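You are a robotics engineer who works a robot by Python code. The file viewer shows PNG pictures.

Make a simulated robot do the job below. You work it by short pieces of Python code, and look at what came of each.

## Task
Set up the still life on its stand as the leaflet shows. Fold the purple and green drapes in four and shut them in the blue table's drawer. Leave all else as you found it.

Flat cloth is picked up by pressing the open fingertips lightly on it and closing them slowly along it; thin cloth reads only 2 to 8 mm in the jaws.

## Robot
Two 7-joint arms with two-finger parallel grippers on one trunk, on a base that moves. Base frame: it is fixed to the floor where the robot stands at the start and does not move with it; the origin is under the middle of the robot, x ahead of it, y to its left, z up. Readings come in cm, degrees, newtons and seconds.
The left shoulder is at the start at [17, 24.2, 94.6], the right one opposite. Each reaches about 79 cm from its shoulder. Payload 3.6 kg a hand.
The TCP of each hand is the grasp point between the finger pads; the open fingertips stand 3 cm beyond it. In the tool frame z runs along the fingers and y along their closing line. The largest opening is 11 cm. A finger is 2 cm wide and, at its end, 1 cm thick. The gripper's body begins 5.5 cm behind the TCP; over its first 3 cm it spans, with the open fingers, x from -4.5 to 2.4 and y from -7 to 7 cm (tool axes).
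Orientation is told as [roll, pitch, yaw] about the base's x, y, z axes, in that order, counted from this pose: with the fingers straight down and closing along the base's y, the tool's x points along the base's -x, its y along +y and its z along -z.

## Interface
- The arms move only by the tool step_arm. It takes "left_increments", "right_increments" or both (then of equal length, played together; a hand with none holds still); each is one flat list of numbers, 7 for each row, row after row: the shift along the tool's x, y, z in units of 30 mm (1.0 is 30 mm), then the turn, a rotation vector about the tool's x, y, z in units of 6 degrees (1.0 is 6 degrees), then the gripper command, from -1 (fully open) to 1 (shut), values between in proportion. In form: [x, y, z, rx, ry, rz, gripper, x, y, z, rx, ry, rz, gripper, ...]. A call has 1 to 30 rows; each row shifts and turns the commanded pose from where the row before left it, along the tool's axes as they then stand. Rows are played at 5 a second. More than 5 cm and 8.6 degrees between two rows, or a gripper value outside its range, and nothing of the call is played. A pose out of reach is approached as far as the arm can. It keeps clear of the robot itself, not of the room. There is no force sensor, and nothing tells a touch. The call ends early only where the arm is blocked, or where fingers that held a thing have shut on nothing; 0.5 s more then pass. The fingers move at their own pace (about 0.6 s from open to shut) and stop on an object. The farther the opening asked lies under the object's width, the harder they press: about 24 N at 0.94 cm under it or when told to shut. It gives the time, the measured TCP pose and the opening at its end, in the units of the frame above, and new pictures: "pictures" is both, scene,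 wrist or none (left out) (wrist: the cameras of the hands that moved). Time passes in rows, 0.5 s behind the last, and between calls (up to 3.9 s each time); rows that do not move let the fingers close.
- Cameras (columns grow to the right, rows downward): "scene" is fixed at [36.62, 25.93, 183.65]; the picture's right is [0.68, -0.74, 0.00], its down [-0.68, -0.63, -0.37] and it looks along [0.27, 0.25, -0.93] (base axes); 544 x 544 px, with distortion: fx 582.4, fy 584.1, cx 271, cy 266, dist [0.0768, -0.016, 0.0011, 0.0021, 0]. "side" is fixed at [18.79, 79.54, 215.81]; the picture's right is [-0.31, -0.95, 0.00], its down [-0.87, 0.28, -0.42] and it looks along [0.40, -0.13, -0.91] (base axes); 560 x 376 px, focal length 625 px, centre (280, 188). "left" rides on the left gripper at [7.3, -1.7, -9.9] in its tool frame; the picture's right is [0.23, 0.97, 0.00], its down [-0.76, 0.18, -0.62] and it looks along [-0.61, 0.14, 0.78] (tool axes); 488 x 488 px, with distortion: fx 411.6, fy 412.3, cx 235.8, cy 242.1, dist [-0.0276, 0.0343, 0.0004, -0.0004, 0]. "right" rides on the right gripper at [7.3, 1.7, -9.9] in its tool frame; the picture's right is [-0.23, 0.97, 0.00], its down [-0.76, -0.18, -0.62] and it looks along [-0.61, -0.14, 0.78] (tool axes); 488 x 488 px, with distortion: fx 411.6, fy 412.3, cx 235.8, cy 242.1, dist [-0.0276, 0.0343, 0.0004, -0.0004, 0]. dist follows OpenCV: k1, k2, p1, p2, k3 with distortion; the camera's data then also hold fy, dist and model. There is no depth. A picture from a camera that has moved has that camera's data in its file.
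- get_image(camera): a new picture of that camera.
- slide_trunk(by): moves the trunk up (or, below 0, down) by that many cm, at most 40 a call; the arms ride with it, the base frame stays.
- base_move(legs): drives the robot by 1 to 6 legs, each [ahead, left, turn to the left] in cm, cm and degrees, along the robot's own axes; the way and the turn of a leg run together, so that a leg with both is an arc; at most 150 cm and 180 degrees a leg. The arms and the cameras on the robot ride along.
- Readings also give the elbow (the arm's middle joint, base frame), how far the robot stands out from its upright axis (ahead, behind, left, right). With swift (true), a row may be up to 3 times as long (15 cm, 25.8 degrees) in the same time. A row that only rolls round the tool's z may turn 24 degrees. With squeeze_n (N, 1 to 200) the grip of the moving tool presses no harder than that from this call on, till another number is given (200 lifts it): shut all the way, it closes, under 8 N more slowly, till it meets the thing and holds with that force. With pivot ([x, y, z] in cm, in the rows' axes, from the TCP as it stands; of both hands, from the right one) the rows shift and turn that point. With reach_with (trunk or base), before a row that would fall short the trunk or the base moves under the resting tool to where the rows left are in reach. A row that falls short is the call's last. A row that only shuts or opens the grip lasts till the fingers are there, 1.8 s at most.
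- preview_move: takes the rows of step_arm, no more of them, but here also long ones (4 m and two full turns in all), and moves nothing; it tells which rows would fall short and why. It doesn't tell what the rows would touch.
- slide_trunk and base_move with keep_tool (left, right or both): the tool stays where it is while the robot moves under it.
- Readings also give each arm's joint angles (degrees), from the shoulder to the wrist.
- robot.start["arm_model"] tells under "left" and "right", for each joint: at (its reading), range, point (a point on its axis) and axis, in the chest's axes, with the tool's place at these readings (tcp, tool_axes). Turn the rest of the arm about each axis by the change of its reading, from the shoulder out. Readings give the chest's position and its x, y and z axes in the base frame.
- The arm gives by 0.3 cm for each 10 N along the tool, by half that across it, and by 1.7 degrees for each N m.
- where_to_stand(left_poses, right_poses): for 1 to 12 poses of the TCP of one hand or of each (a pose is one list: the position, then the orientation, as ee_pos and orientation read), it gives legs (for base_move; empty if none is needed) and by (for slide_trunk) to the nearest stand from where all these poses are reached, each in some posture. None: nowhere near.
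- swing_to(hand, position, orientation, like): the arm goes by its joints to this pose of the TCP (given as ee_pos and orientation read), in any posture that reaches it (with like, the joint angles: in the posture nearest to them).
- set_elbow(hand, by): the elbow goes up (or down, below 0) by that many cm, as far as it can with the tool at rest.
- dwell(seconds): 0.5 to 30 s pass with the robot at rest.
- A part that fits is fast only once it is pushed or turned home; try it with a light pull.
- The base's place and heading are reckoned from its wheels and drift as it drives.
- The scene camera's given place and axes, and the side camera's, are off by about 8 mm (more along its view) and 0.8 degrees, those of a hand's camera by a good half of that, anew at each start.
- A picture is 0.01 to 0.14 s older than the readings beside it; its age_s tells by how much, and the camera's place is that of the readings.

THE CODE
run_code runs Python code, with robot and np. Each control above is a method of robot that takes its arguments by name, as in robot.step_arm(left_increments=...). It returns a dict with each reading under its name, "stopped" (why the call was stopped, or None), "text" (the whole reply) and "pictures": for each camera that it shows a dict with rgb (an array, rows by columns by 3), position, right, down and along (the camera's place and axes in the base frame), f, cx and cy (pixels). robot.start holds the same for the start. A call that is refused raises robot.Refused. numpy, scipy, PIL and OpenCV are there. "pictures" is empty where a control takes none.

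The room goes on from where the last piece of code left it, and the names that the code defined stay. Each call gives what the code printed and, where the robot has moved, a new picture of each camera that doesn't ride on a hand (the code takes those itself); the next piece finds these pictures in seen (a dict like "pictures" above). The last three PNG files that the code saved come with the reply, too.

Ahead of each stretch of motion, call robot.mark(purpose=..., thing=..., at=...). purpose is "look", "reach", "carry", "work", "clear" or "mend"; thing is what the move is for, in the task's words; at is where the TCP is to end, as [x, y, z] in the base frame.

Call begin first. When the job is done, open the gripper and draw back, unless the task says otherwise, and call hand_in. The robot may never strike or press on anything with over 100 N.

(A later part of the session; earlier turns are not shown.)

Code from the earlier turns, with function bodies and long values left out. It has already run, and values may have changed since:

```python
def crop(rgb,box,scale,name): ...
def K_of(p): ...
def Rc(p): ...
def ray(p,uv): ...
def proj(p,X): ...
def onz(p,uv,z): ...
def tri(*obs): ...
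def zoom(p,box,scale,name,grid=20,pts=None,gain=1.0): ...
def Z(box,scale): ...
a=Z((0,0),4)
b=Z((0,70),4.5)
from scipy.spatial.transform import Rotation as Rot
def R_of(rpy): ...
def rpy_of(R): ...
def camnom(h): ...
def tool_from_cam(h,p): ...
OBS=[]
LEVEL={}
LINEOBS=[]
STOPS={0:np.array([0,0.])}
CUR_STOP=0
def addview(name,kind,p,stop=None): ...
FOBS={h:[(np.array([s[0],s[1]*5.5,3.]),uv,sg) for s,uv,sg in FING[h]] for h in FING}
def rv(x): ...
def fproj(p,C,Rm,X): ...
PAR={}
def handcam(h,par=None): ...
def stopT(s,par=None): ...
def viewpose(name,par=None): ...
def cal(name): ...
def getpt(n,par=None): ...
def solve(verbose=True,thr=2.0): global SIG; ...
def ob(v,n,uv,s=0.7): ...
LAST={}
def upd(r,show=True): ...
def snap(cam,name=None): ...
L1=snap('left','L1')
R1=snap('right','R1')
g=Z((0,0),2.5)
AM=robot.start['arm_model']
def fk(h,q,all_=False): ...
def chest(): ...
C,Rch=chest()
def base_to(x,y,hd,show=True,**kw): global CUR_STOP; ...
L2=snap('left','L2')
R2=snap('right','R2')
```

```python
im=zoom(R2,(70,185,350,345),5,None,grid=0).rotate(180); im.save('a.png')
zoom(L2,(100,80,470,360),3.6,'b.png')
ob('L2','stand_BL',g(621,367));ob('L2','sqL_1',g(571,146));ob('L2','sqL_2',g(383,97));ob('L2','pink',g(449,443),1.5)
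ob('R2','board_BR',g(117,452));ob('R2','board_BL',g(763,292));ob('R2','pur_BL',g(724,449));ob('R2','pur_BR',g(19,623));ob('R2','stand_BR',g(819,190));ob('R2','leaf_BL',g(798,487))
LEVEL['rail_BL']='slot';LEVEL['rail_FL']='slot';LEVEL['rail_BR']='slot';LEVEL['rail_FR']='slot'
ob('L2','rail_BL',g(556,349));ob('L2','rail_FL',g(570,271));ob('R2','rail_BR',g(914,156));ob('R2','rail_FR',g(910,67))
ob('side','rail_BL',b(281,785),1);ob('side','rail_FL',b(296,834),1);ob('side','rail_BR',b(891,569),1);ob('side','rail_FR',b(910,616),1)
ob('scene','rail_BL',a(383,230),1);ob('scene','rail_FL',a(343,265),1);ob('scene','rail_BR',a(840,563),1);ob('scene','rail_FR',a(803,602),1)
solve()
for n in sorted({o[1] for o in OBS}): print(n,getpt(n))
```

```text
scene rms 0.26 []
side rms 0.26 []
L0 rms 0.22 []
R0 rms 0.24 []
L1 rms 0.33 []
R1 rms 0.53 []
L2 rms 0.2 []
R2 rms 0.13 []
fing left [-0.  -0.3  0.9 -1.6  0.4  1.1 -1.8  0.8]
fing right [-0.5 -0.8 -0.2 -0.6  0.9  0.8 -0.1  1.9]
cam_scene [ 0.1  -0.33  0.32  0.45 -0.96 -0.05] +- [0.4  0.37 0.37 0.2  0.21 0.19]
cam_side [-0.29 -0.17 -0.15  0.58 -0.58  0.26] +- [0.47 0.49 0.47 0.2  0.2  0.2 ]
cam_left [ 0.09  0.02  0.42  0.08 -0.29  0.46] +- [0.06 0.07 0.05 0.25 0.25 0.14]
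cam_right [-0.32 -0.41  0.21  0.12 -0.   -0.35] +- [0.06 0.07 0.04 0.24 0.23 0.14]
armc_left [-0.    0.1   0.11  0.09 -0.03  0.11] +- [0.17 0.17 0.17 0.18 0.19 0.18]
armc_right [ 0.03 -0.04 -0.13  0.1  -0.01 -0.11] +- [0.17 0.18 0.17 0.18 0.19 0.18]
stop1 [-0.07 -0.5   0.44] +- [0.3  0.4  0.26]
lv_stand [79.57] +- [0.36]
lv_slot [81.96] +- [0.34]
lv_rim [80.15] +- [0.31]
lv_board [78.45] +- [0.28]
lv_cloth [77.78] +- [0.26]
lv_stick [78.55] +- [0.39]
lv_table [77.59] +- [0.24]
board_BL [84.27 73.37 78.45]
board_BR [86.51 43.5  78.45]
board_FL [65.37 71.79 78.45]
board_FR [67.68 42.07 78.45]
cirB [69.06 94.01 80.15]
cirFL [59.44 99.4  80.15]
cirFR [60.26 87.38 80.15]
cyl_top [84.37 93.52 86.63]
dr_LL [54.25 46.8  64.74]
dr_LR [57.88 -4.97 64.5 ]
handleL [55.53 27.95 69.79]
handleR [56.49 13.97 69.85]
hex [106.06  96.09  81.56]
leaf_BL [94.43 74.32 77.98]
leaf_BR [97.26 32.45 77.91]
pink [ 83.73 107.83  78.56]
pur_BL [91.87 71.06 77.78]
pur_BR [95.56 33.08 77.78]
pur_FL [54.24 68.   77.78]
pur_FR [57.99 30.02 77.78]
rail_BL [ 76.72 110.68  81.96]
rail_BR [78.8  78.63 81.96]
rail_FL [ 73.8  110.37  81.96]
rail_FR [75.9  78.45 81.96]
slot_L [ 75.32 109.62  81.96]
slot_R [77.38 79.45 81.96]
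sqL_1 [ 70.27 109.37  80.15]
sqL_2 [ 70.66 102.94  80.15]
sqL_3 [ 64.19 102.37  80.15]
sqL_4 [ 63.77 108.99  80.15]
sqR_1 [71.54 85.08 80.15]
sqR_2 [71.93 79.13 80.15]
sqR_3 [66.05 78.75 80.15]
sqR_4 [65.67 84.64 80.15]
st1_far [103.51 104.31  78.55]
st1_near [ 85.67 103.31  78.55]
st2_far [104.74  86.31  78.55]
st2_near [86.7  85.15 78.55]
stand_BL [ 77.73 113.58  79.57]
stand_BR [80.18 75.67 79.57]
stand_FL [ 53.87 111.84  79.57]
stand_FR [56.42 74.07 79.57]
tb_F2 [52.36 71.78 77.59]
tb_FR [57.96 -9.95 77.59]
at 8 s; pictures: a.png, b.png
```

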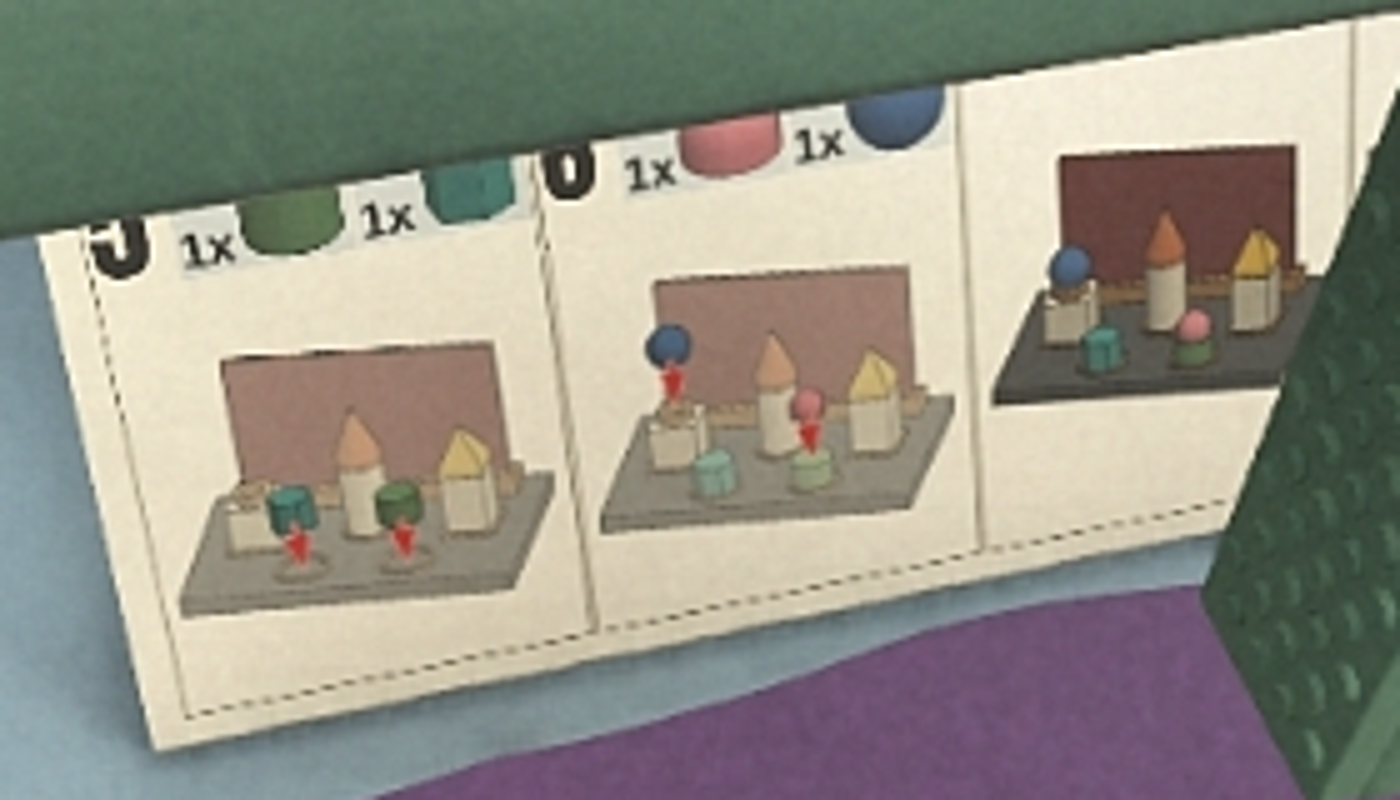

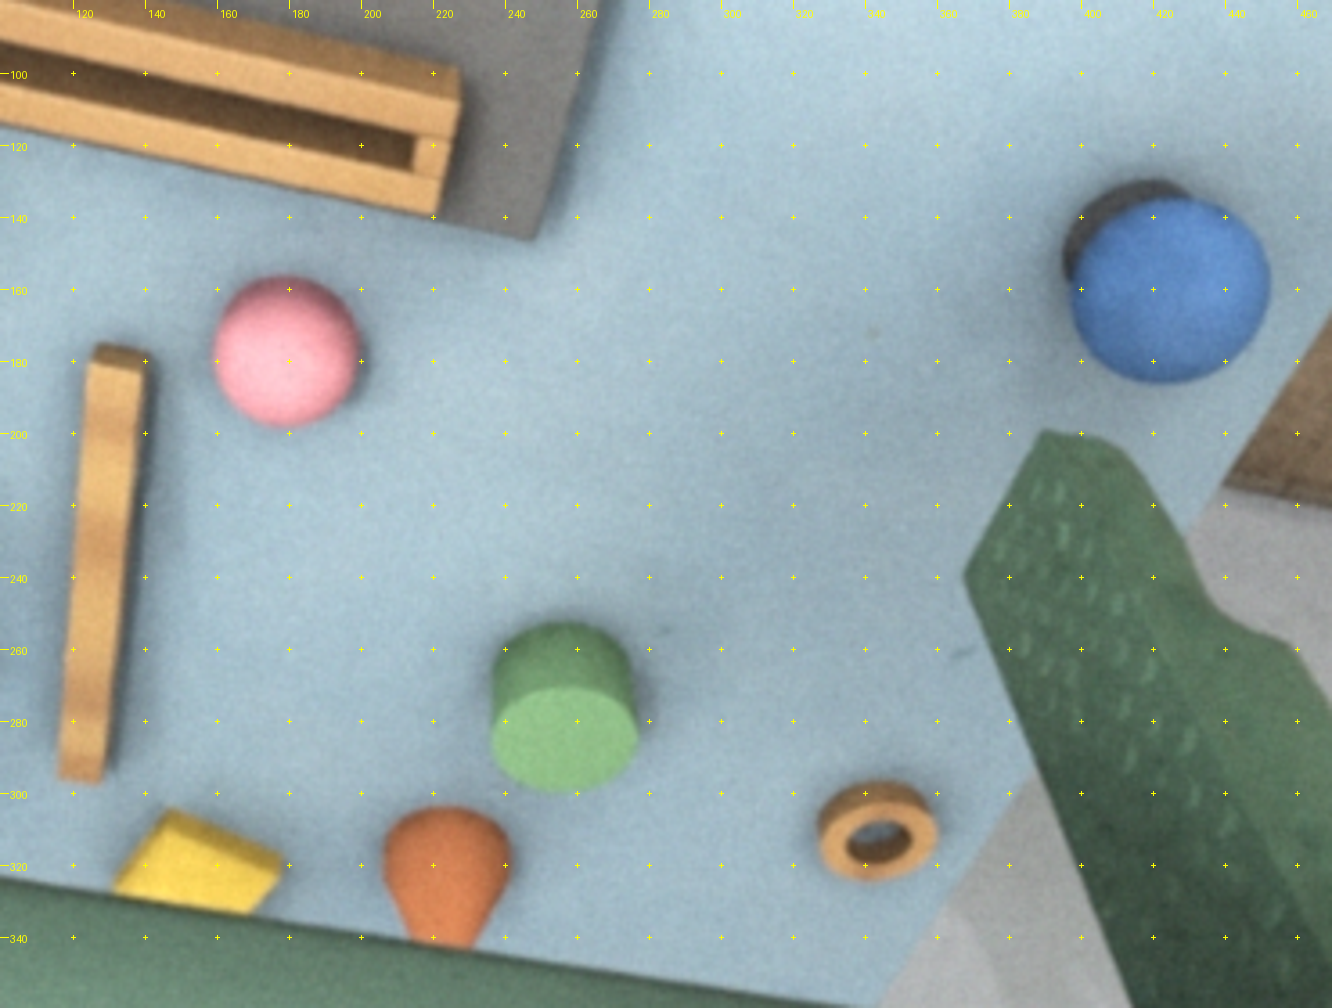

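```python
from scipy.spatial.transform import Slerp
CMD={}; GRIP={'left':11.,'right':11.}
def meas(h): return np.array(LAST[h+'_ee_pos'],float),R_of(LAST[h+'_orientation'])
def resync(h=None):
    for k in ([h] if h else ['left','right']): CMD[k]=meas(k)
resync()
REF={'left':'L2','right':'R2'}
def corrT(h):
    n=REF[h]; da=PAR.get('arm_'+n,np.zeros(6))+PAR['armc_'+h]; Rz,t=stopT(CUR_STOP); return Rz,t,da
def w2t(h,P,R):
    Rz,t,da=corrT(h); return Rz.T@(np.array(P,float)-t)-da[:3], rv(da[3:]).T@Rz.T@R
def t2w(h,P,R):
    Rz,t,da=corrT(h); return Rz@(P+da[:3])+t, Rz@rv(da[3:])@R
def now(h): return t2w(h,*CMD[h])
def ang(Ra,Rb): return np.degrees(Rot.from_matrix(Ra.T@Rb).magnitude())
def W(P=None,R=None,w=None,v=20.,t=None,om=38.): return dict(P=P,R=R,w=w,v=v,t=t,om=om)
def plan(h,wps,smooth=0.4,start=None):
    P,R=CMD[h] if start is None else start[:2]; w=GRIP[h] if start is None else start[2]
    Ps=[P];Rs=[R];ws=[w];T=[0.]
    for k in wps:
        Pw,Rw=t2w(h,Ps[-1],Rs[-1])
        P,R=w2t(h,Pw if k['P'] is None else k['P'],Rw if k['R'] is None else k['R'])
        dt=k['t'] if k['t'] else max(np.linalg.norm(P-Ps[-1])/k['v'],ang(Rs[-1],R)/k['om'],0.1)
        Ps.append(P);Rs.append(R);ws.append(ws[-1] if k['w'] is None else k['w']);T.append(T[-1]+dt)
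    T=np.array(T); tot=np.ceil((T[-1]+smooth)/0.2-1e-6)*0.2; T=T*(tot-smooth)/T[-1]
    sl=Slerp(T,Rot.from_matrix(np.array(Rs))); Ps=np.array(Ps); out=[]
    for t in np.arange(1,round(tot/0.2)+1)*0.2:
        tt=np.clip(np.linspace(t-smooth,t,11),0,T[-1])
        out.append((np.array([np.interp(tt,T,Ps[:,i]).mean() for i in range(3)]),sl(tt).mean().as_matrix(),float(np.interp(tt,T,ws).mean())))
    return out
def rows_of(h,tr,start=None):
    P,R=CMD[h] if start is None else start; rows=[]
    for Pn,Rn,w in tr:
        rows+=list(R.T@(Pn-P)/3)+list(np.degrees(Rot.from_matrix(R.T@Rn).as_rotvec())/6)+[float(np.clip(1-2*w/11,-1,1))]
        P,R=Pn,Rn
    return [float(x) for x in rows]
def pad(tr):
    n=max(len(t) for t in tr.values()); return {h:t+[t[-1]]*(n-len(t)) for h,t in tr.items()},n
def preview(**tr):
    tr,n=pad(tr); k=int(np.ceil(n/30)); ii=list(range(k-1,n,k))
    if ii[-1]!=n-1: ii=(ii+[n-1])[-30:]
    r=robot.preview_move(**{h+'_increments':rows_of(h,[t[i] for i in ii]) for h,t in tr.items()}); print(n,'rows:',r['text']); return r
def status():
    for h in('left','right'):
        P,R=meas(h); print(h,'world',t2w(h,P,R)[0],rpy_of(t2w(h,P,R)[1]).round(1),'meas-cmd',P-CMD[h][0],np.degrees(Rot.from_matrix(R@CMD[h][1].T).as_rotvec()).round(1),'w',LAST[h+'_width'],'q',LAST[h+'_joint angles'],'elb',LAST[h+'_elbow'])
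    print('t',LAST['clock'],'base',LAST['robot x, y, heading'],'chest',LAST['chest position'])
def run(left=None,right=None,show=True,**kw):
    tr,n=pad({h:t for h,t in(('left',left),('right',right)) if t})
    k=int(np.ceil(n/30)); cuts=np.linspace(0,n,k+1).round().astype(int)
    for i0,i1 in zip(cuts[:-1],cuts[1:]):
        r=upd(robot.step_arm(**{h+'_increments':rows_of(h,t[i0:i1]) for h,t in tr.items()},**kw),False)
        for h,t in tr.items(): CMD[h]=t[i1-1][:2];GRIP[h]=t[i1-1][2]
        if r['stopped']:
            print('STOPPED',r['text']); status()
            for h in tr: resync(h)
            return False
        extra=[l for l in r['text'].split('\n') if l.split(':')[0] not in LAST]
        if extra: print(extra)
    if show: status()
    return True
TA=4.2; U=np.array([np.cos(np.radians(TA)),np.sin(np.radians(TA)),0]); V=np.array([-U[1],U[0],0]); UP=np.array([0,0,1.])
Rp=R_of([0,-15,4.3]); tip=Rp@np.array([1,0,3.])
bb=(getpt('board_BL')+getpt('board_BR'))/2
Pstart=bb+1.3*U; Pstart[2]=78.1; Pstart=Pstart-tip
print(Pstart)
tr=plan('right',[W(Pstart+[-1,0,9],Rp),W(Pstart+[0,0,3],v=10)])
preview(right=tr)
```

```text
[86.87 58.54 81.26]
12 rows: every row is in reach
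at 8 s; pictures: scene, side
```

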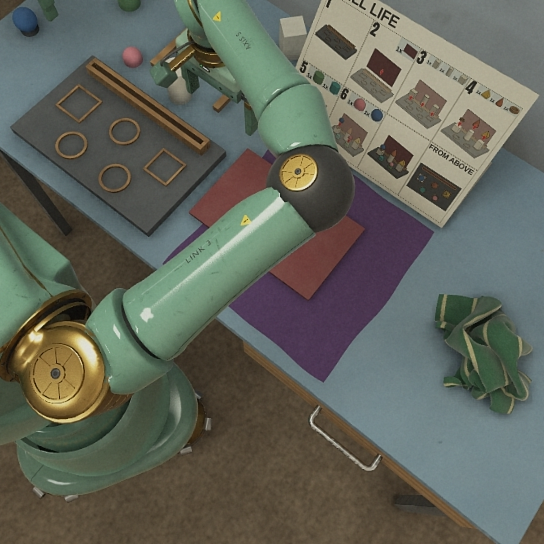

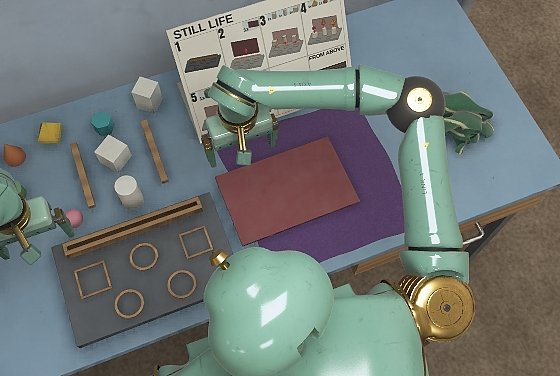

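```python
robot.mark(purpose='reach',thing='backdrop board',at=Pstart.tolist())
run(right=tr)
R3=snap('right','R3')
zoom(R3,(0,0,488,400),2.5,'a.png',pts=proj(cal('R3'),np.array([getpt(n) for n in('board_BL','board_BR','leaf_BL','pur_BL')])))
```

```text
left world [ 68.24 109.41 107.72] [-0.3 -0.   3.4] meas-cmd [-0.01 -0.05  0.03] [0. 0. 0.] w 10.99 q [110.5, 65.4, -93.8, 107.3, 137.2, -117.6, 81.7] elb [44.49, 125.5, 123.29]
right world [86.84 58.52 84.35] [  0.1 -15.1   4.3] meas-cmd [-0.04 -0.02  0.1 ] [ 0.1 -0.1  0. ] w 10.99 q [89.5, 24.6, -110.0, 70.0, -119.9, 65.0, -145.9] elb [62.52, 40.3, 114.9]
t 11.4 base [25.0, 73.38, 2.9] chest [29.87, 73.39, 120.26]
at 11 s; pictures: scene, side, a.png
```

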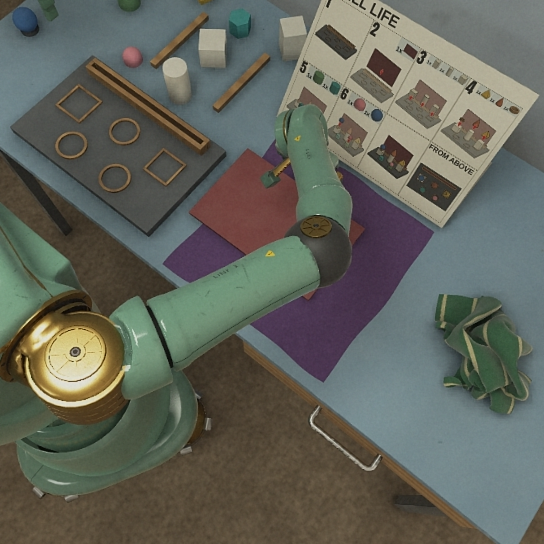

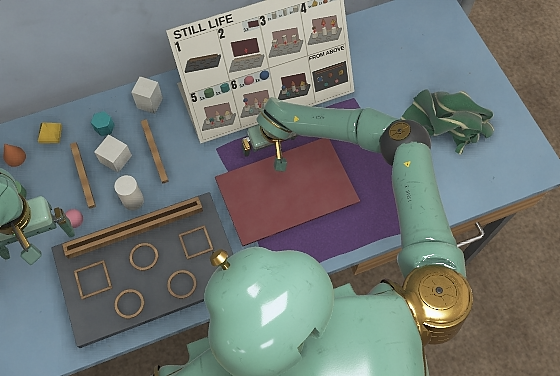

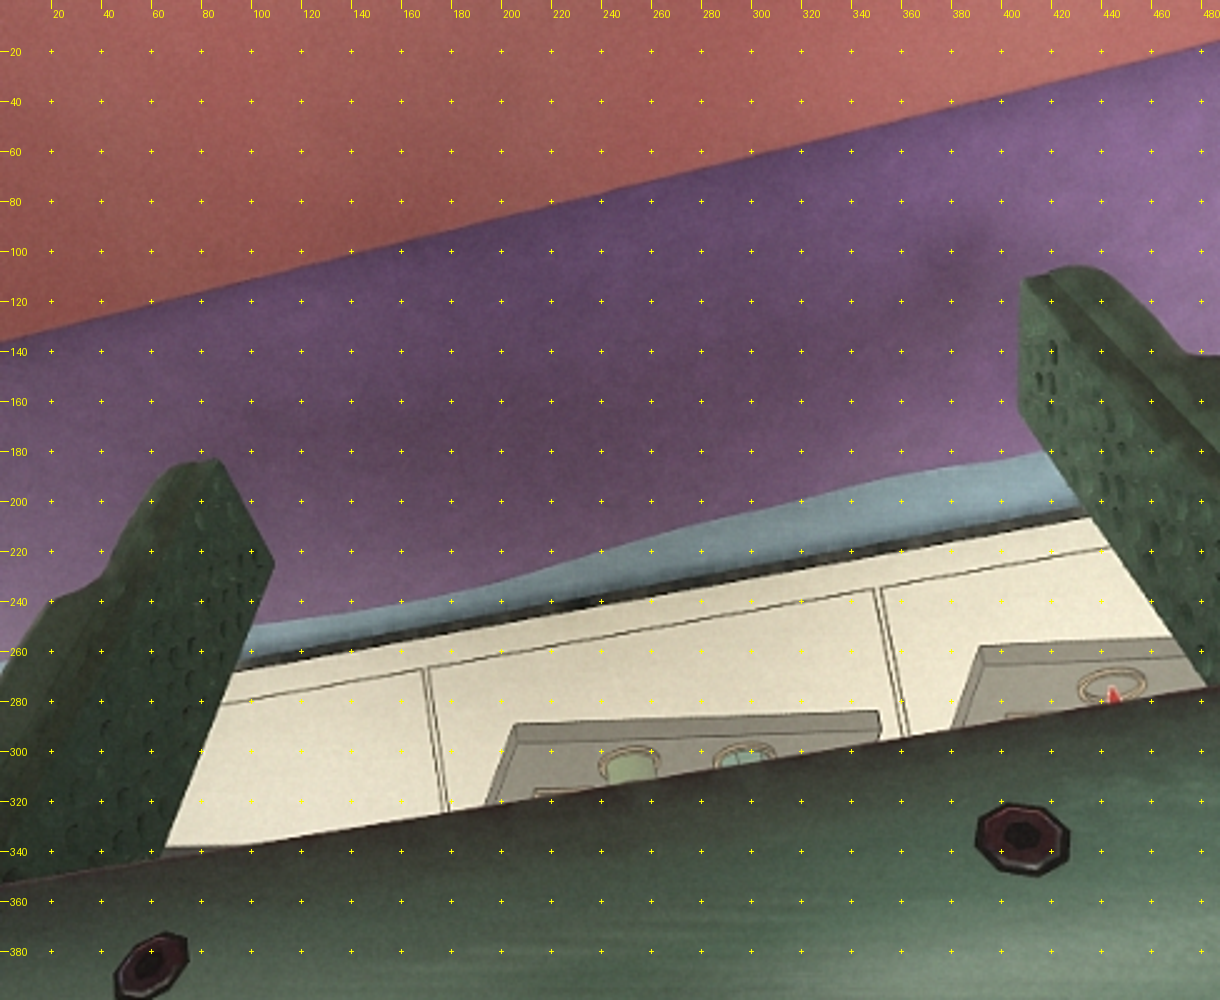

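```python
ob('R3','lg1',g(878,588));ob('R3','lg2',g(426,668));ob('R2','lg1',g(577.5,546.5));ob('R2','lg2',g(384,587))
A=Z((270,0),4.5)
ob('scene','lg1',A(219,636),1);ob('scene','lg2',A(396,750),1)
for uv in(g(0,342),g(1219,40)): LINEOBS.append(('R3',('board_BL','board_BR'),uv,.7))
solve()
REF['right']='R3'
print(PAR['arm_R3'],SIG['arm_R3'],getpt('lg1'),getpt('lg2'),now('right')[0],getpt('board_BL'),getpt('board_BR'))
```

```text
scene rms 0.28 []
side rms 0.26 []
L0 rms 0.21 []
R0 rms 0.23 []
L1 rms 0.33 []
R1 rms 0.51 []
L2 rms 0.21 []
R2 rms 0.11 []
R3 rms 0.08 []
fing left [-0.  -0.3  0.9 -1.6  0.5  1.  -1.8  0.8]
fing right [-0.5 -0.8 -0.2 -0.5  0.9  0.7 -0.2  1.8]
cam_scene [ 0.1  -0.35  0.34  0.43 -0.96 -0.04] +- [0.4  0.37 0.36 0.2  0.21 0.19]
cam_side [-0.33 -0.19 -0.14  0.55 -0.57  0.26] +- [0.47 0.49 0.45 0.2  0.19 0.2 ]
cam_left [ 0.1   0.02  0.43  0.11 -0.29  0.47] +- [0.06 0.07 0.05 0.25 0.25 0.14]
cam_right [-0.29 -0.42  0.22  0.26 -0.06 -0.36] +- [0.06 0.06 0.04 0.23 0.22 0.14]
armc_left [ 0.02  0.09  0.14  0.09 -0.04  0.11] +- [0.17 0.17 0.17 0.18 0.19 0.18]
armc_right [ 0.   -0.03 -0.17  0.09 -0.08 -0.07] +- [0.17 0.17 0.17 0.17 0.18 0.17]
stop1 [-0.2  -0.42  0.33] +- [0.28 0.37 0.24]
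lv_stand [79.65] +- [0.35]
lv_slot [82.04] +- [0.33]
lv_rim [80.22] +- [0.3]
lv_board [78.54] +- [0.27]
lv_cloth [77.85] +- [0.25]
lv_stick [78.62] +- [0.37]
lv_table [77.63] +- [0.24]
[-0.08 -0.   -0.06 -0.01  0.01  0.02] [0.11 0.1  0.11 0.14 0.15 0.13] [95.41 63.42 78.88] [96.19 53.29 78.78] [86.62 58.54 84.22] [84.3  73.36 78.54] [86.53 43.52 78.54]
at 11 s; pictures: none, as the robot has not moved
```

```python
Pstart=bb+1.1*U; Pstart[2]=78.15; Pstart=Pstart-tip
robot.mark(purpose='work',thing='backdrop board: slide it to the table edge',at=(Pstart-20.5*U).tolist())
tr=plan('right',[W(Pstart,v=6),W(Pstart,t=.2),W(Pstart-4.5*U,v=5)],smooth=.2)
run(right=tr)
R4=snap('right','R4')
zoom(R4,(0,0,488,400),2,'a.png')
```

```text
left world [ 68.24 109.41 107.75] [-0.3 -0.1  3.3] meas-cmd [ 0.   -0.04  0.02] [0. 0. 0.] w 10.99 q [110.5, 65.4, -93.8, 107.3, 137.2, -117.6, 81.7] elb [44.49, 125.5, 123.29]
right world [82.16 58.09 81.46] [ -0.  -15.3   4.3] meas-cmd [-0.03 -0.11  0.16] [ 0.  -0.2  0. ] w 10.99 q [87.7, 28.9, -112.6, 81.2, -127.5, 62.9, -134.6] elb [61.51, 38.0, 114.01]
t 13.5 base [25.0, 73.38, 2.9] chest [29.88, 73.39, 120.26]
at 14 s; pictures: scene, side, a.png
```

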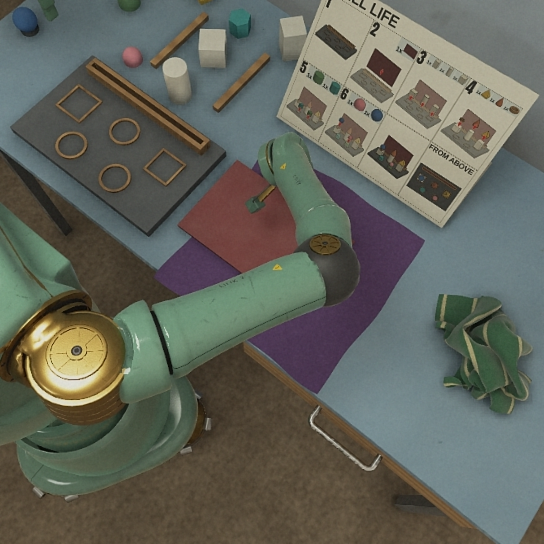

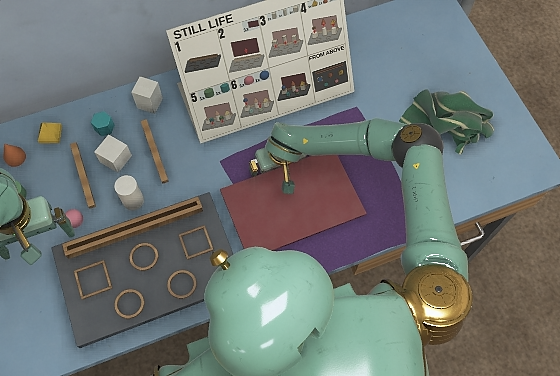

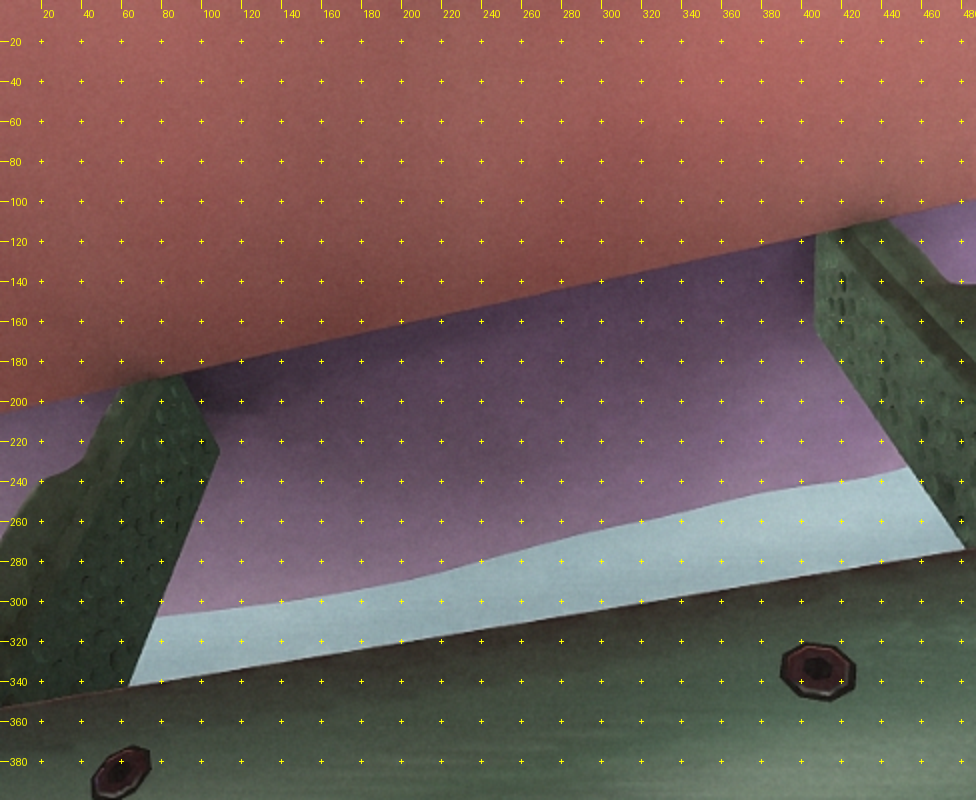

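```python
def fixed(cam,p=None):
    q=cal(cam); q['rgb']=(p or robot.get_image(camera=cam)['pictures'][cam])['rgb']; return q
s=fixed('scene');t_=fixed('side')
th=np.radians(np.arange(0,360,10))
pts=np.vstack([np.c_[25+r*np.cos(th),73+r*np.sin(th),np.full(36,z)] for r,z in((15,77),(27,15))])
zoom(s,(0,190,280,544),3.2,'a.png',pts=proj(s,pts),gain=1.3)
zoom(t_,(190,90,440,300),4.5,'b.png')
zoom(s,(140,110,440,410),3.6,'c.png')
```

```text
at 14 s; pictures: a.png, b.png, c.png
```

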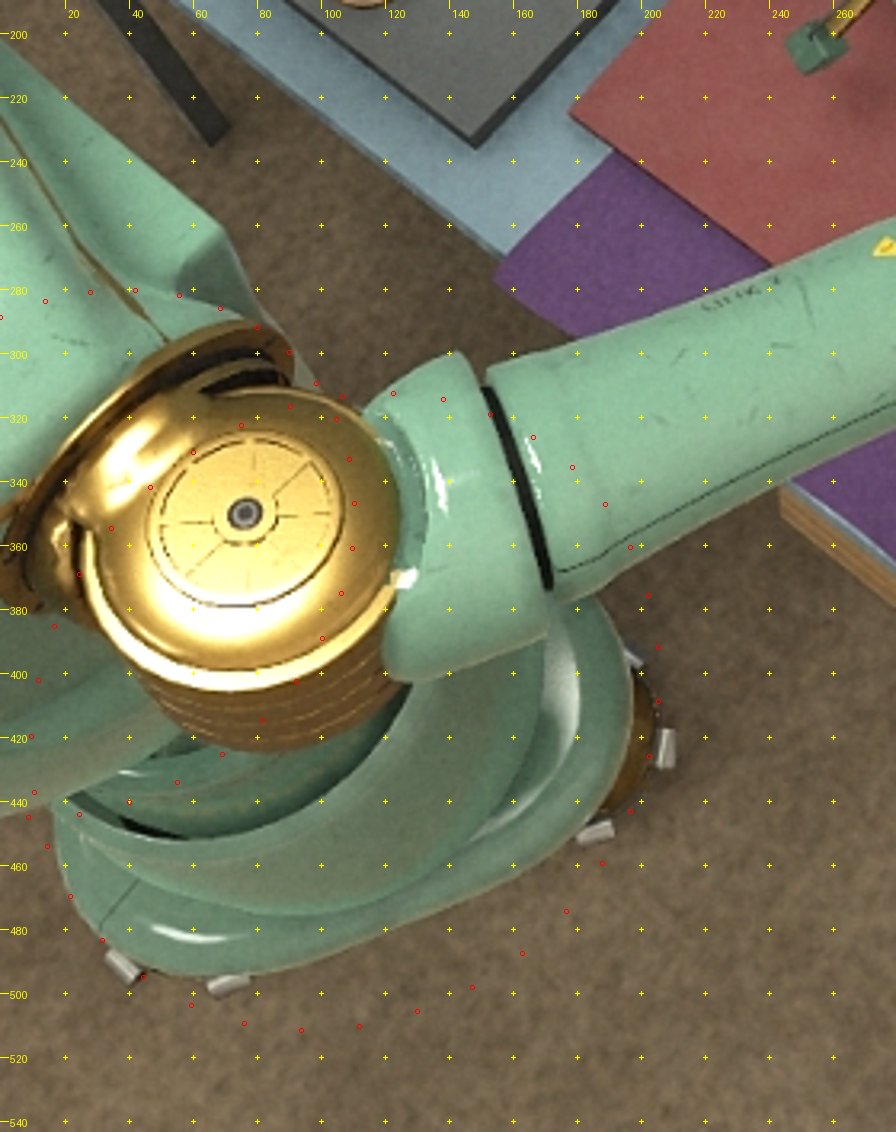

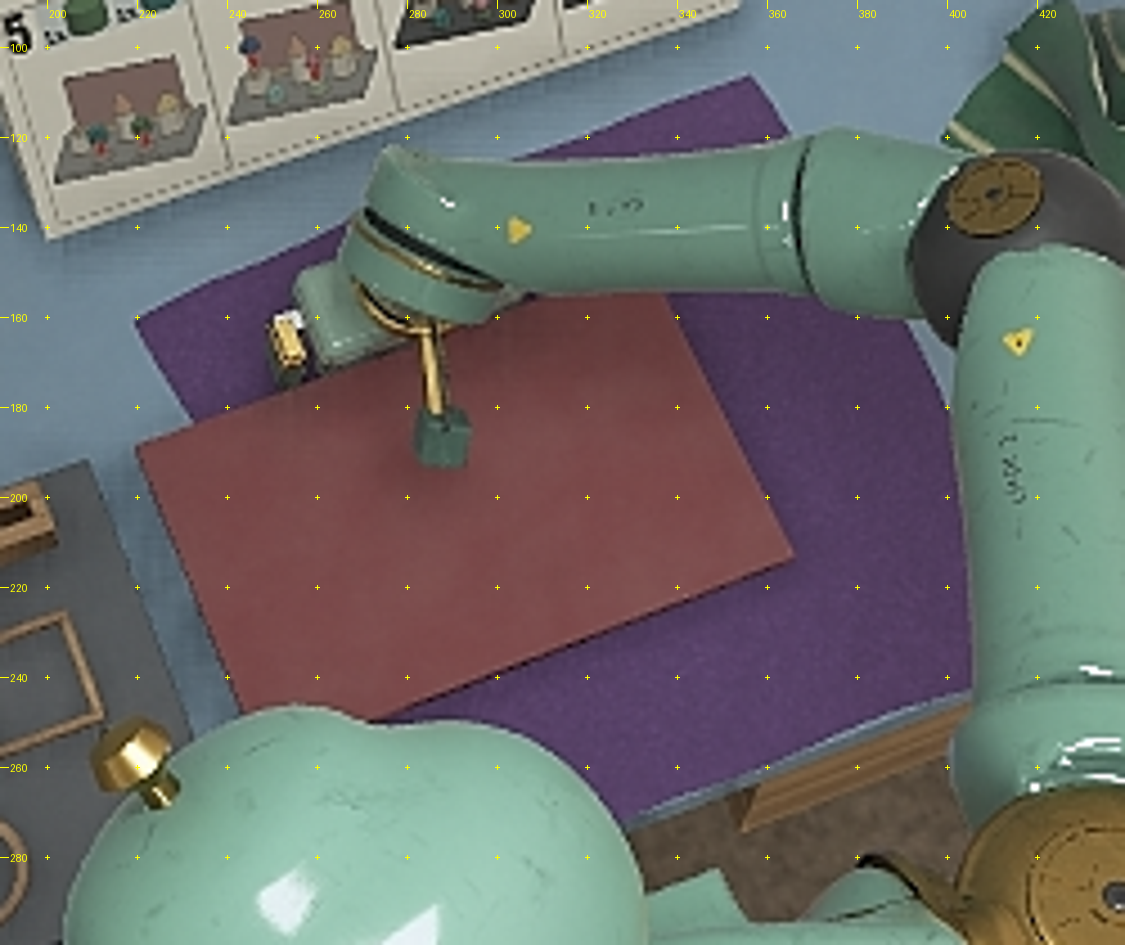

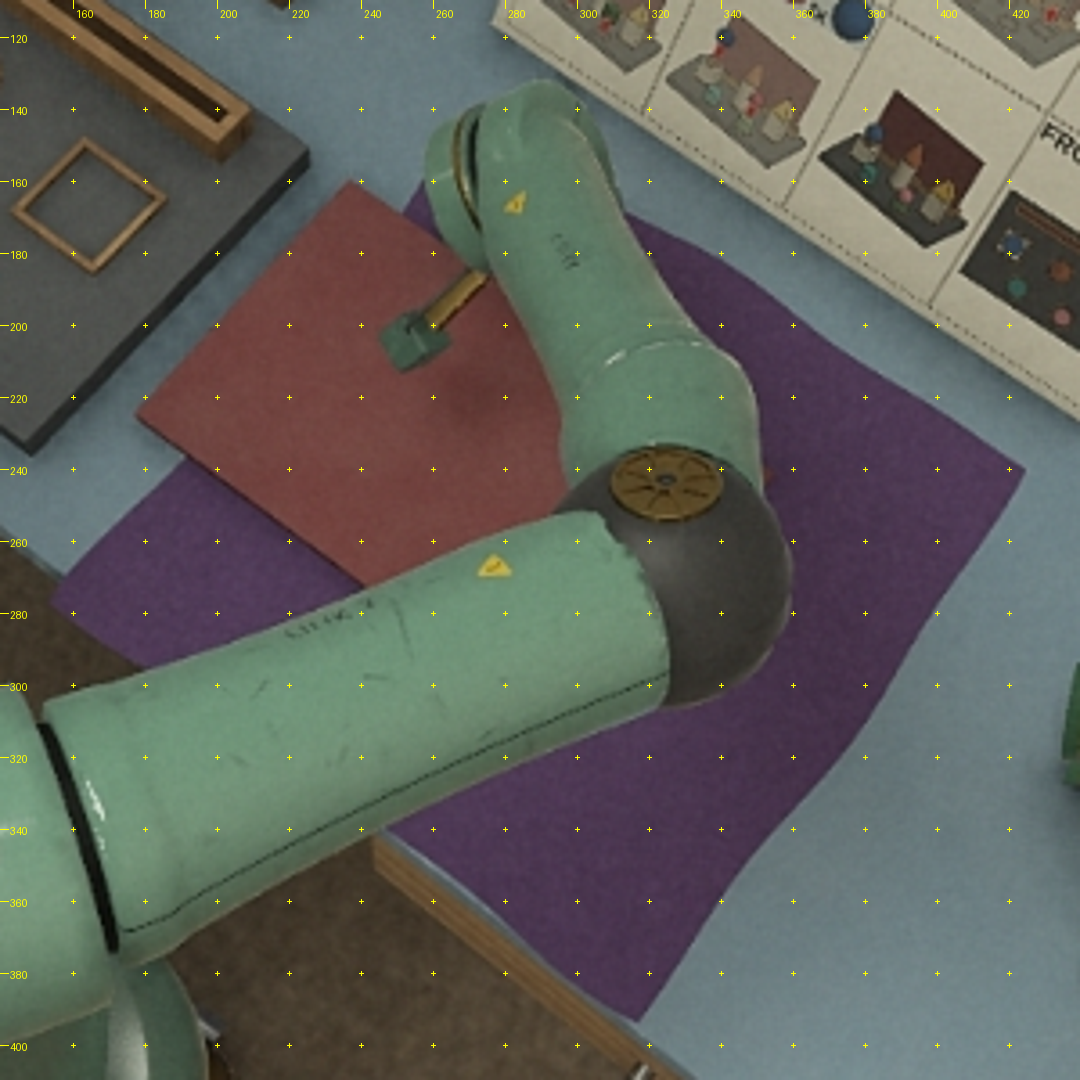

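```python
from scipy.spatial import cKDTree
def boxpts(lo,hi,s=1.):
    ax=[np.linspace(l,h,max(2,int(np.ceil((h-l)/s))+1)) for l,h in zip(lo,hi)]
    G=np.stack(np.meshgrid(*ax,indexing='ij'),-1).reshape(-1,3)
    m=((np.abs(G-np.array(lo))<1e-6)|(np.abs(G-np.array(hi))<1e-6)).any(1); return G[m]
def cylpts(p0,p1,r,s=1.2):
    p0=np.array(p0,float);p1=np.array(p1,float);d=p1-p0;L=np.linalg.norm(d);d/=L
    e1=np.cross(d,[1,0,0] if abs(d[0])<.9 else [0,1,0]);e1/=np.linalg.norm(e1);e2=np.cross(d,e1)
    th=np.linspace(0,2*np.pi,max(8,int(2*np.pi*r/s)),endpoint=False); circ=np.outer(np.cos(th),e1)+np.outer(np.sin(th),e2)
    out=[p0+d*t+r*circ for t in np.linspace(0,L,max(2,int(L/s)+1))]+[p+rr*circ for p in(p0,p1) for rr in(r/3,2*r/3)]
    return np.vstack(out)
def sphpts(c,r,n=150):
    i=np.arange(n)+.5;ph=np.arccos(1-2*i/n);th=np.pi*(1+5**.5)*i
    return np.array(c)+r*np.c_[np.cos(th)*np.sin(ph),np.sin(th)*np.sin(ph),np.cos(ph)]
_HP={}
def handpts(h,w,fingers=True):
    key=(h,round(w,1),fingers)
    if key not in _HP:
        s=-1 if h=='left' else 1; L=[]
        if fingers:
            for sg in(1,-1):
                L.append(boxpts([-1,w/2,0],[1,w/2+1,3])*[1,sg,1]);L.append(boxpts([-1,w/2,-5.5],[1,w/2+1.6,0])*[1,sg,1])
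        L.append(boxpts([-4.5,-7,-8.5],[2.4,7,-5.5]));L.append(boxpts([-4.5,-5.5,-11],[2.6,5.5,-8.5]))
        L.append(cylpts([0,0,-11],[0,0,-19],4.6));L.append(sphpts([0,0,-19],5.5))
        c=np.array([7.3,1.7*s,-9.9]);Rn=camnom(h)[1];L.append(c+boxpts([-1.3,-1.3,-2.6],[1.3,1.3,0.1])@Rn);L.append(cylpts([2,.5*s,-12],c+[0.8,0,-1.5],.6))
        _HP[key]=np.vstack(L)
    return _HP[key]
def handw(h,P,R,w,fingers=True): return P+handpts(h,w,fingers)@R.T
def tbox(c,size,yaw=TA,s=1.):
    size=np.array(size,float); return np.array(c)+boxpts([-size[0]/2,-size[1]/2,0],[size[0]/2,size[1]/2,size[2]],s)@rv([0,0,yaw]).T
TZ=77.63
ENV={}
ENV['stand']=tbox(np.r_[sum(getpt('stand_'+k) for k in('BL','BR','FL','FR'))[:2]/4,TZ],[24,38,2])
ENV['rail']=tbox(np.r_[sum(getpt('rail_'+k) for k in('BL','BR','FL','FR'))[:2]/4,79.6],[3,32.2,2.45])
ENV['wcyl']=cylpts([84.4,93.5,TZ],[84.4,93.5,86.7],2.3)
lt=tri((cal('scene'),A(1211,428)),(cal('side'),(343.2,-6)))[0]; 
lu=(getpt('lg1')-getpt('leaf_BL')); print('leaflet top R',lt)
def clear(pts,skip=(),top=4):
    out=[(round(float(cKDTree(v).query(pts)[0].min()),1),k) for k,v in ENV.items() if k not in skip]
    out.append((round(float(pts[:,2].min()-TZ),1),'table')); return sorted(out)[:top]
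c2=Z((140,110),3.6);b2=Z((190,90),4.5)
print('cloth',onz(t_,b2(134,320),77.85),onz(t_,b2(750,74),77.85),onz(s,c2(1026,470),77.85),onz(s,c2(638,1021),77.85),onz(s,c2(50,601),77.85))
print('board',onz(t_,b2(135,448),78.54),onz(t_,b2(795,554),78.54),onz(s,c2(350,180),78.54),onz(s,c2(136,414),78.54))
Rpin=R_of([0,35,105]); tipc=np.array([86.3,65.5,77.85]); Ppin=tipc-Rpin@np.array([-1,0,3.])
pl=handw('left',Ppin,Rpin,0); pr=handw('right',*now('right'),11)
print(Ppin,cKDTree(pr).query(pl)[0].min(),clear(pl))
```

```text
leaflet top R [109.55  33.69 104.27]
cloth [88.36 71.07 77.85] [92.97 33.35 77.85] [92.87 33.27 77.85] [55.67 29.52 77.85] [51.22 67.25 77.85]
board [80.64 73.1  78.54] [64.35 41.68 78.54] [80.69 73.   78.54] [61.89 71.46 78.54]
[86.07 66.37 80.88] 0.7775265280029872 [(0.2, 'table'), (4.8, 'stand'), (6.0, 'rail'), (11.8, 'wcyl')]
at 14 s; pictures: none, as the robot has not moved
```

```python
T_=cKDTree(pr)
for pit,yaw,y in((35,105,66.5),(35,95,66.5),(40,95,66.5),(40,90,66.5),(45,90,66),(42,95,66)):
    Rpin=R_of([0,pit,yaw]); tipc=np.array([86.3,y,77.85]); Ppin=tipc-Rpin@np.array([-1,0,3.])
    pl=handw('left',Ppin,Rpin,0); dd=T_.query(pl)[0]; print(pit,yaw,y,dd.min().round(1),handpts('left',0)[dd.argmin()],clear(handw('left',Ppin,Rpin,0,False)),Ppin-19*Rpin[:,2])
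def chest_at(base,z):
    pit=max(0,(131.4-z)*0.697); Rb=rv([0,0,base[2]])
    return np.r_[base[:2],0]+Rb@np.array([35.6*np.sin(np.radians(pit))+.1,0,z]),Rb@rv([0,pit,0])
def ik(h,P,R,q0,ch=None,elbow=None,it=80):
    C,Rch=chest() if ch is None else ch; Pt=Rch.T@(P-C);Rt=Rch.T@R; q=np.array(q0,float); lim=np.array(AM[h]['range'])
    for _ in range(it):
        p,r,pts,ax=fk(h,q,True); e=np.r_[Pt-p,15*Rot.from_matrix(Rt@r.T).as_rotvec()]
        if np.linalg.norm(e)<.02: break
        J=np.vstack([np.cross(ax,p-pts).T,15*ax.T])
        dq=np.degrees(J.T@np.linalg.solve(J@J.T+1.0*np.eye(6),e)); dq*=min(1,15/np.abs(dq).max())
        q=np.clip(q+dq,lim[:,0]+1,lim[:,1]-1)
    return q,np.linalg.norm(e),C+pts@Rch.T
Rpin=R_of([0,40,95]); tipc=np.array([86.3,66.5,77.85]); Ppin=tipc-Rpin@np.array([-1,0,3.])
for z in(120,110,106):
    q,er,pts=ik('left',*w2t('left',Ppin,Rpin),LAST['left_joint angles'],chest_at(LAST['robot x, y, heading'],z)); print(z,q,er,pts[3])
```

```text
35 105 66.5 1.7 [ 2.4  7.  -5.5] [(4.2, 'stand'), (5.2, 'rail'), (5.2, 'table'), (11.0, 'wcyl')] [83.25 77.9  96.44]
35 95 66.5 2.0 [1. 1. 3.] [(3.7, 'stand'), (4.5, 'rail'), (5.2, 'table'), (10.8, 'wcyl')] [85.27 78.25 96.44]
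40 95 66.5 2.0 [1. 1. 3.] [(2.9, 'stand'), (3.5, 'rail'), (4.5, 'table'), (8.9, 'wcyl')] [85.13 79.82 95.35]
40 90 66.5 1.9 [1. 1. 3.] [(2.7, 'stand'), (3.1, 'rail'), (4.5, 'table'), (8.9, 'wcyl')] [86.3  79.88 95.35]
45 90 66 1.9 [0. 1. 3.] [(2.1, 'stand'), (2.5, 'rail'), (3.8, 'table'), (7.4, 'wcyl')] [86.3  80.85 94.11]
42 95 66 2.0 [0. 1. 3.] [(2.9, 'stand'), (3.5, 'rail'), (4.2, 'table'), (8.5, 'wcyl')] [85.08 79.92 94.87]
120 [ 71.67 -18.29 -81.94   3.   134.34 -64.45 110.29] 2.5054133480983296 [ 58.06  90.39 106.43]
110 [ 91.85   5.07 -96.42  56.78 128.26 -54.21 143.79] 0.0007845273623961879 [ 65.31  99.49 102.13]
106 [100.17   8.92 -98.    67.37 126.75 -53.02 152.03] 0.0007922255511912535 [ 67.33 101.71 100.95]
at 14 s; pictures: none, as the robot has not moved
```

```python
Rpin=R_of([0,36,98]); tipc=np.array([86.0,66.5,77.85]); Ppin=tipc-Rpin@np.array([-1,0,3.])
robot.mark(purpose='reach',thing='purple drape: hold it down',at=Ppin.tolist())
keepR=CMD['right']
r=upd(robot.slide_trunk(by=-10,keep_tool='right'),False); print(r['stopped']); status(); resync()
def check(h,tr,other=None,skip=(),held=None):
    best={}
    for i,(P,R,w) in enumerate(tr):
        Pw,Rw=t2w(h,P,R); pts=handw(h,Pw,Rw,w)
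        L=clear(pts,skip)
        if held is not None: L+=[(d_,'held/'+k) for d_,k in clear(Pw+held@Rw.T,skip)]
        if other is not None:
            o='left' if h=='right' else 'right'; po=other[min(i,len(other)-1)]
            L.append((round(float(cKDTree(handw(o,*t2w(o,*po[:2]),po[2])).query(pts)[0].min()),1),'other hand'))
        for d_,k in L:
            if k not in best or d_<best[k][0]: best[k]=(d_,i)
    print(h,len(tr),'rows; least clearance:',sorted([(v[0],k,v[1]) for k,v in best.items()])[:6])
def here(h): return [(CMD[h][0],CMD[h][1],GRIP[h])]
tr=plan('left',[W(Ppin-12*Rpin[:,2]+[0,0,2],Rpin,w=0.5),W(Ppin+[0,0,1.0],v=12)])
check('left',tr,here('right')); preview(left=tr)
```

```text
None
left world [ 68.21 109.39  97.84] [-0.3 -0.2  3.3] meas-cmd [-0.03 -0.06 -9.89] [ 0.  -0.1  0. ] w 10.99 q [110.5, 70.4, -85.1, 115.6, 139.9, -122.8, 88.5] elb [45.8, 126.79, 111.69]
right world [82.15 58.12 81.53] [  0.1 -15.2   4.3] meas-cmd [-0.04 -0.08  0.23] [ 0.1 -0.1  0. ] w 10.99 q [105.3, 37.2, -110.2, 100.7, -128.5, 76.3, -133.4] elb [63.81, 34.21, 109.61]
t 15.8 base [25.0, 73.38, 2.9] chest [33.41, 73.56, 110.27]
left 21 rows; least clearance: [(1.2, 'table', 20), (1.7, 'other hand', 20), (4.5, 'stand', 20), (5.1, 'rail', 19), (7.1, 'wcyl', 7)]
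21 rows: every row is in reach
at 16 s; pictures: scene, side
```

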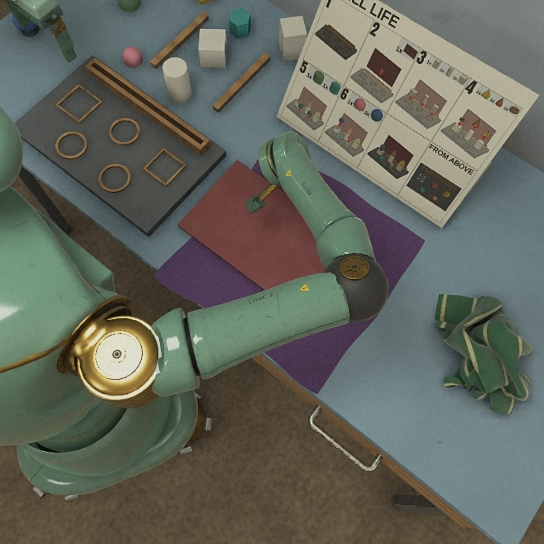

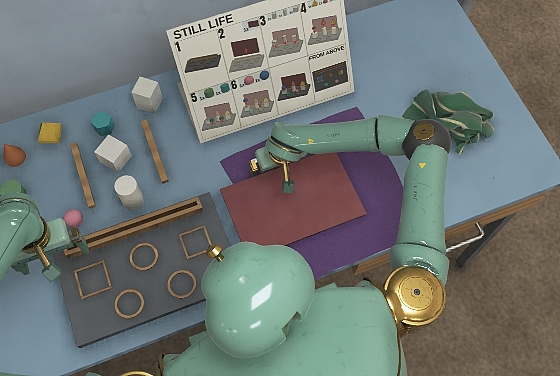

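```python
L3=snap('left','L3')
run(left=tr)
L4=snap('left','L4')
zoom(L3,(0,0,488,400),2.5,'a.png')
zoom(L4,(0,0,488,400),2.5,'b.png')
```

```text
left world [85.86 67.48 81.73] [ 0.1 35.8 98. ] meas-cmd [-0.01  0.04 -0.13] [ 0.2  0.1 -0. ] w 0.44 q [90.5, 4.5, -93.0, 57.6, 120.1, -58.8, 154.5] elb [64.58, 98.78, 102.6]
right world [82.18 58.11 81.43] [  0.1 -15.1   4.3] meas-cmd [ 0.03 -0.01 -0.1 ] [-0.   0.1 -0. ] w 10.99 q [105.2, 37.1, -110.2, 100.6, -128.5, 76.2, -133.4] elb [63.81, 34.21, 109.61]
t 20.7 base [25.0, 73.38, 2.9] chest [33.46, 73.54, 110.26]
at 21 s; pictures: scene, side, a.png, b.png
```

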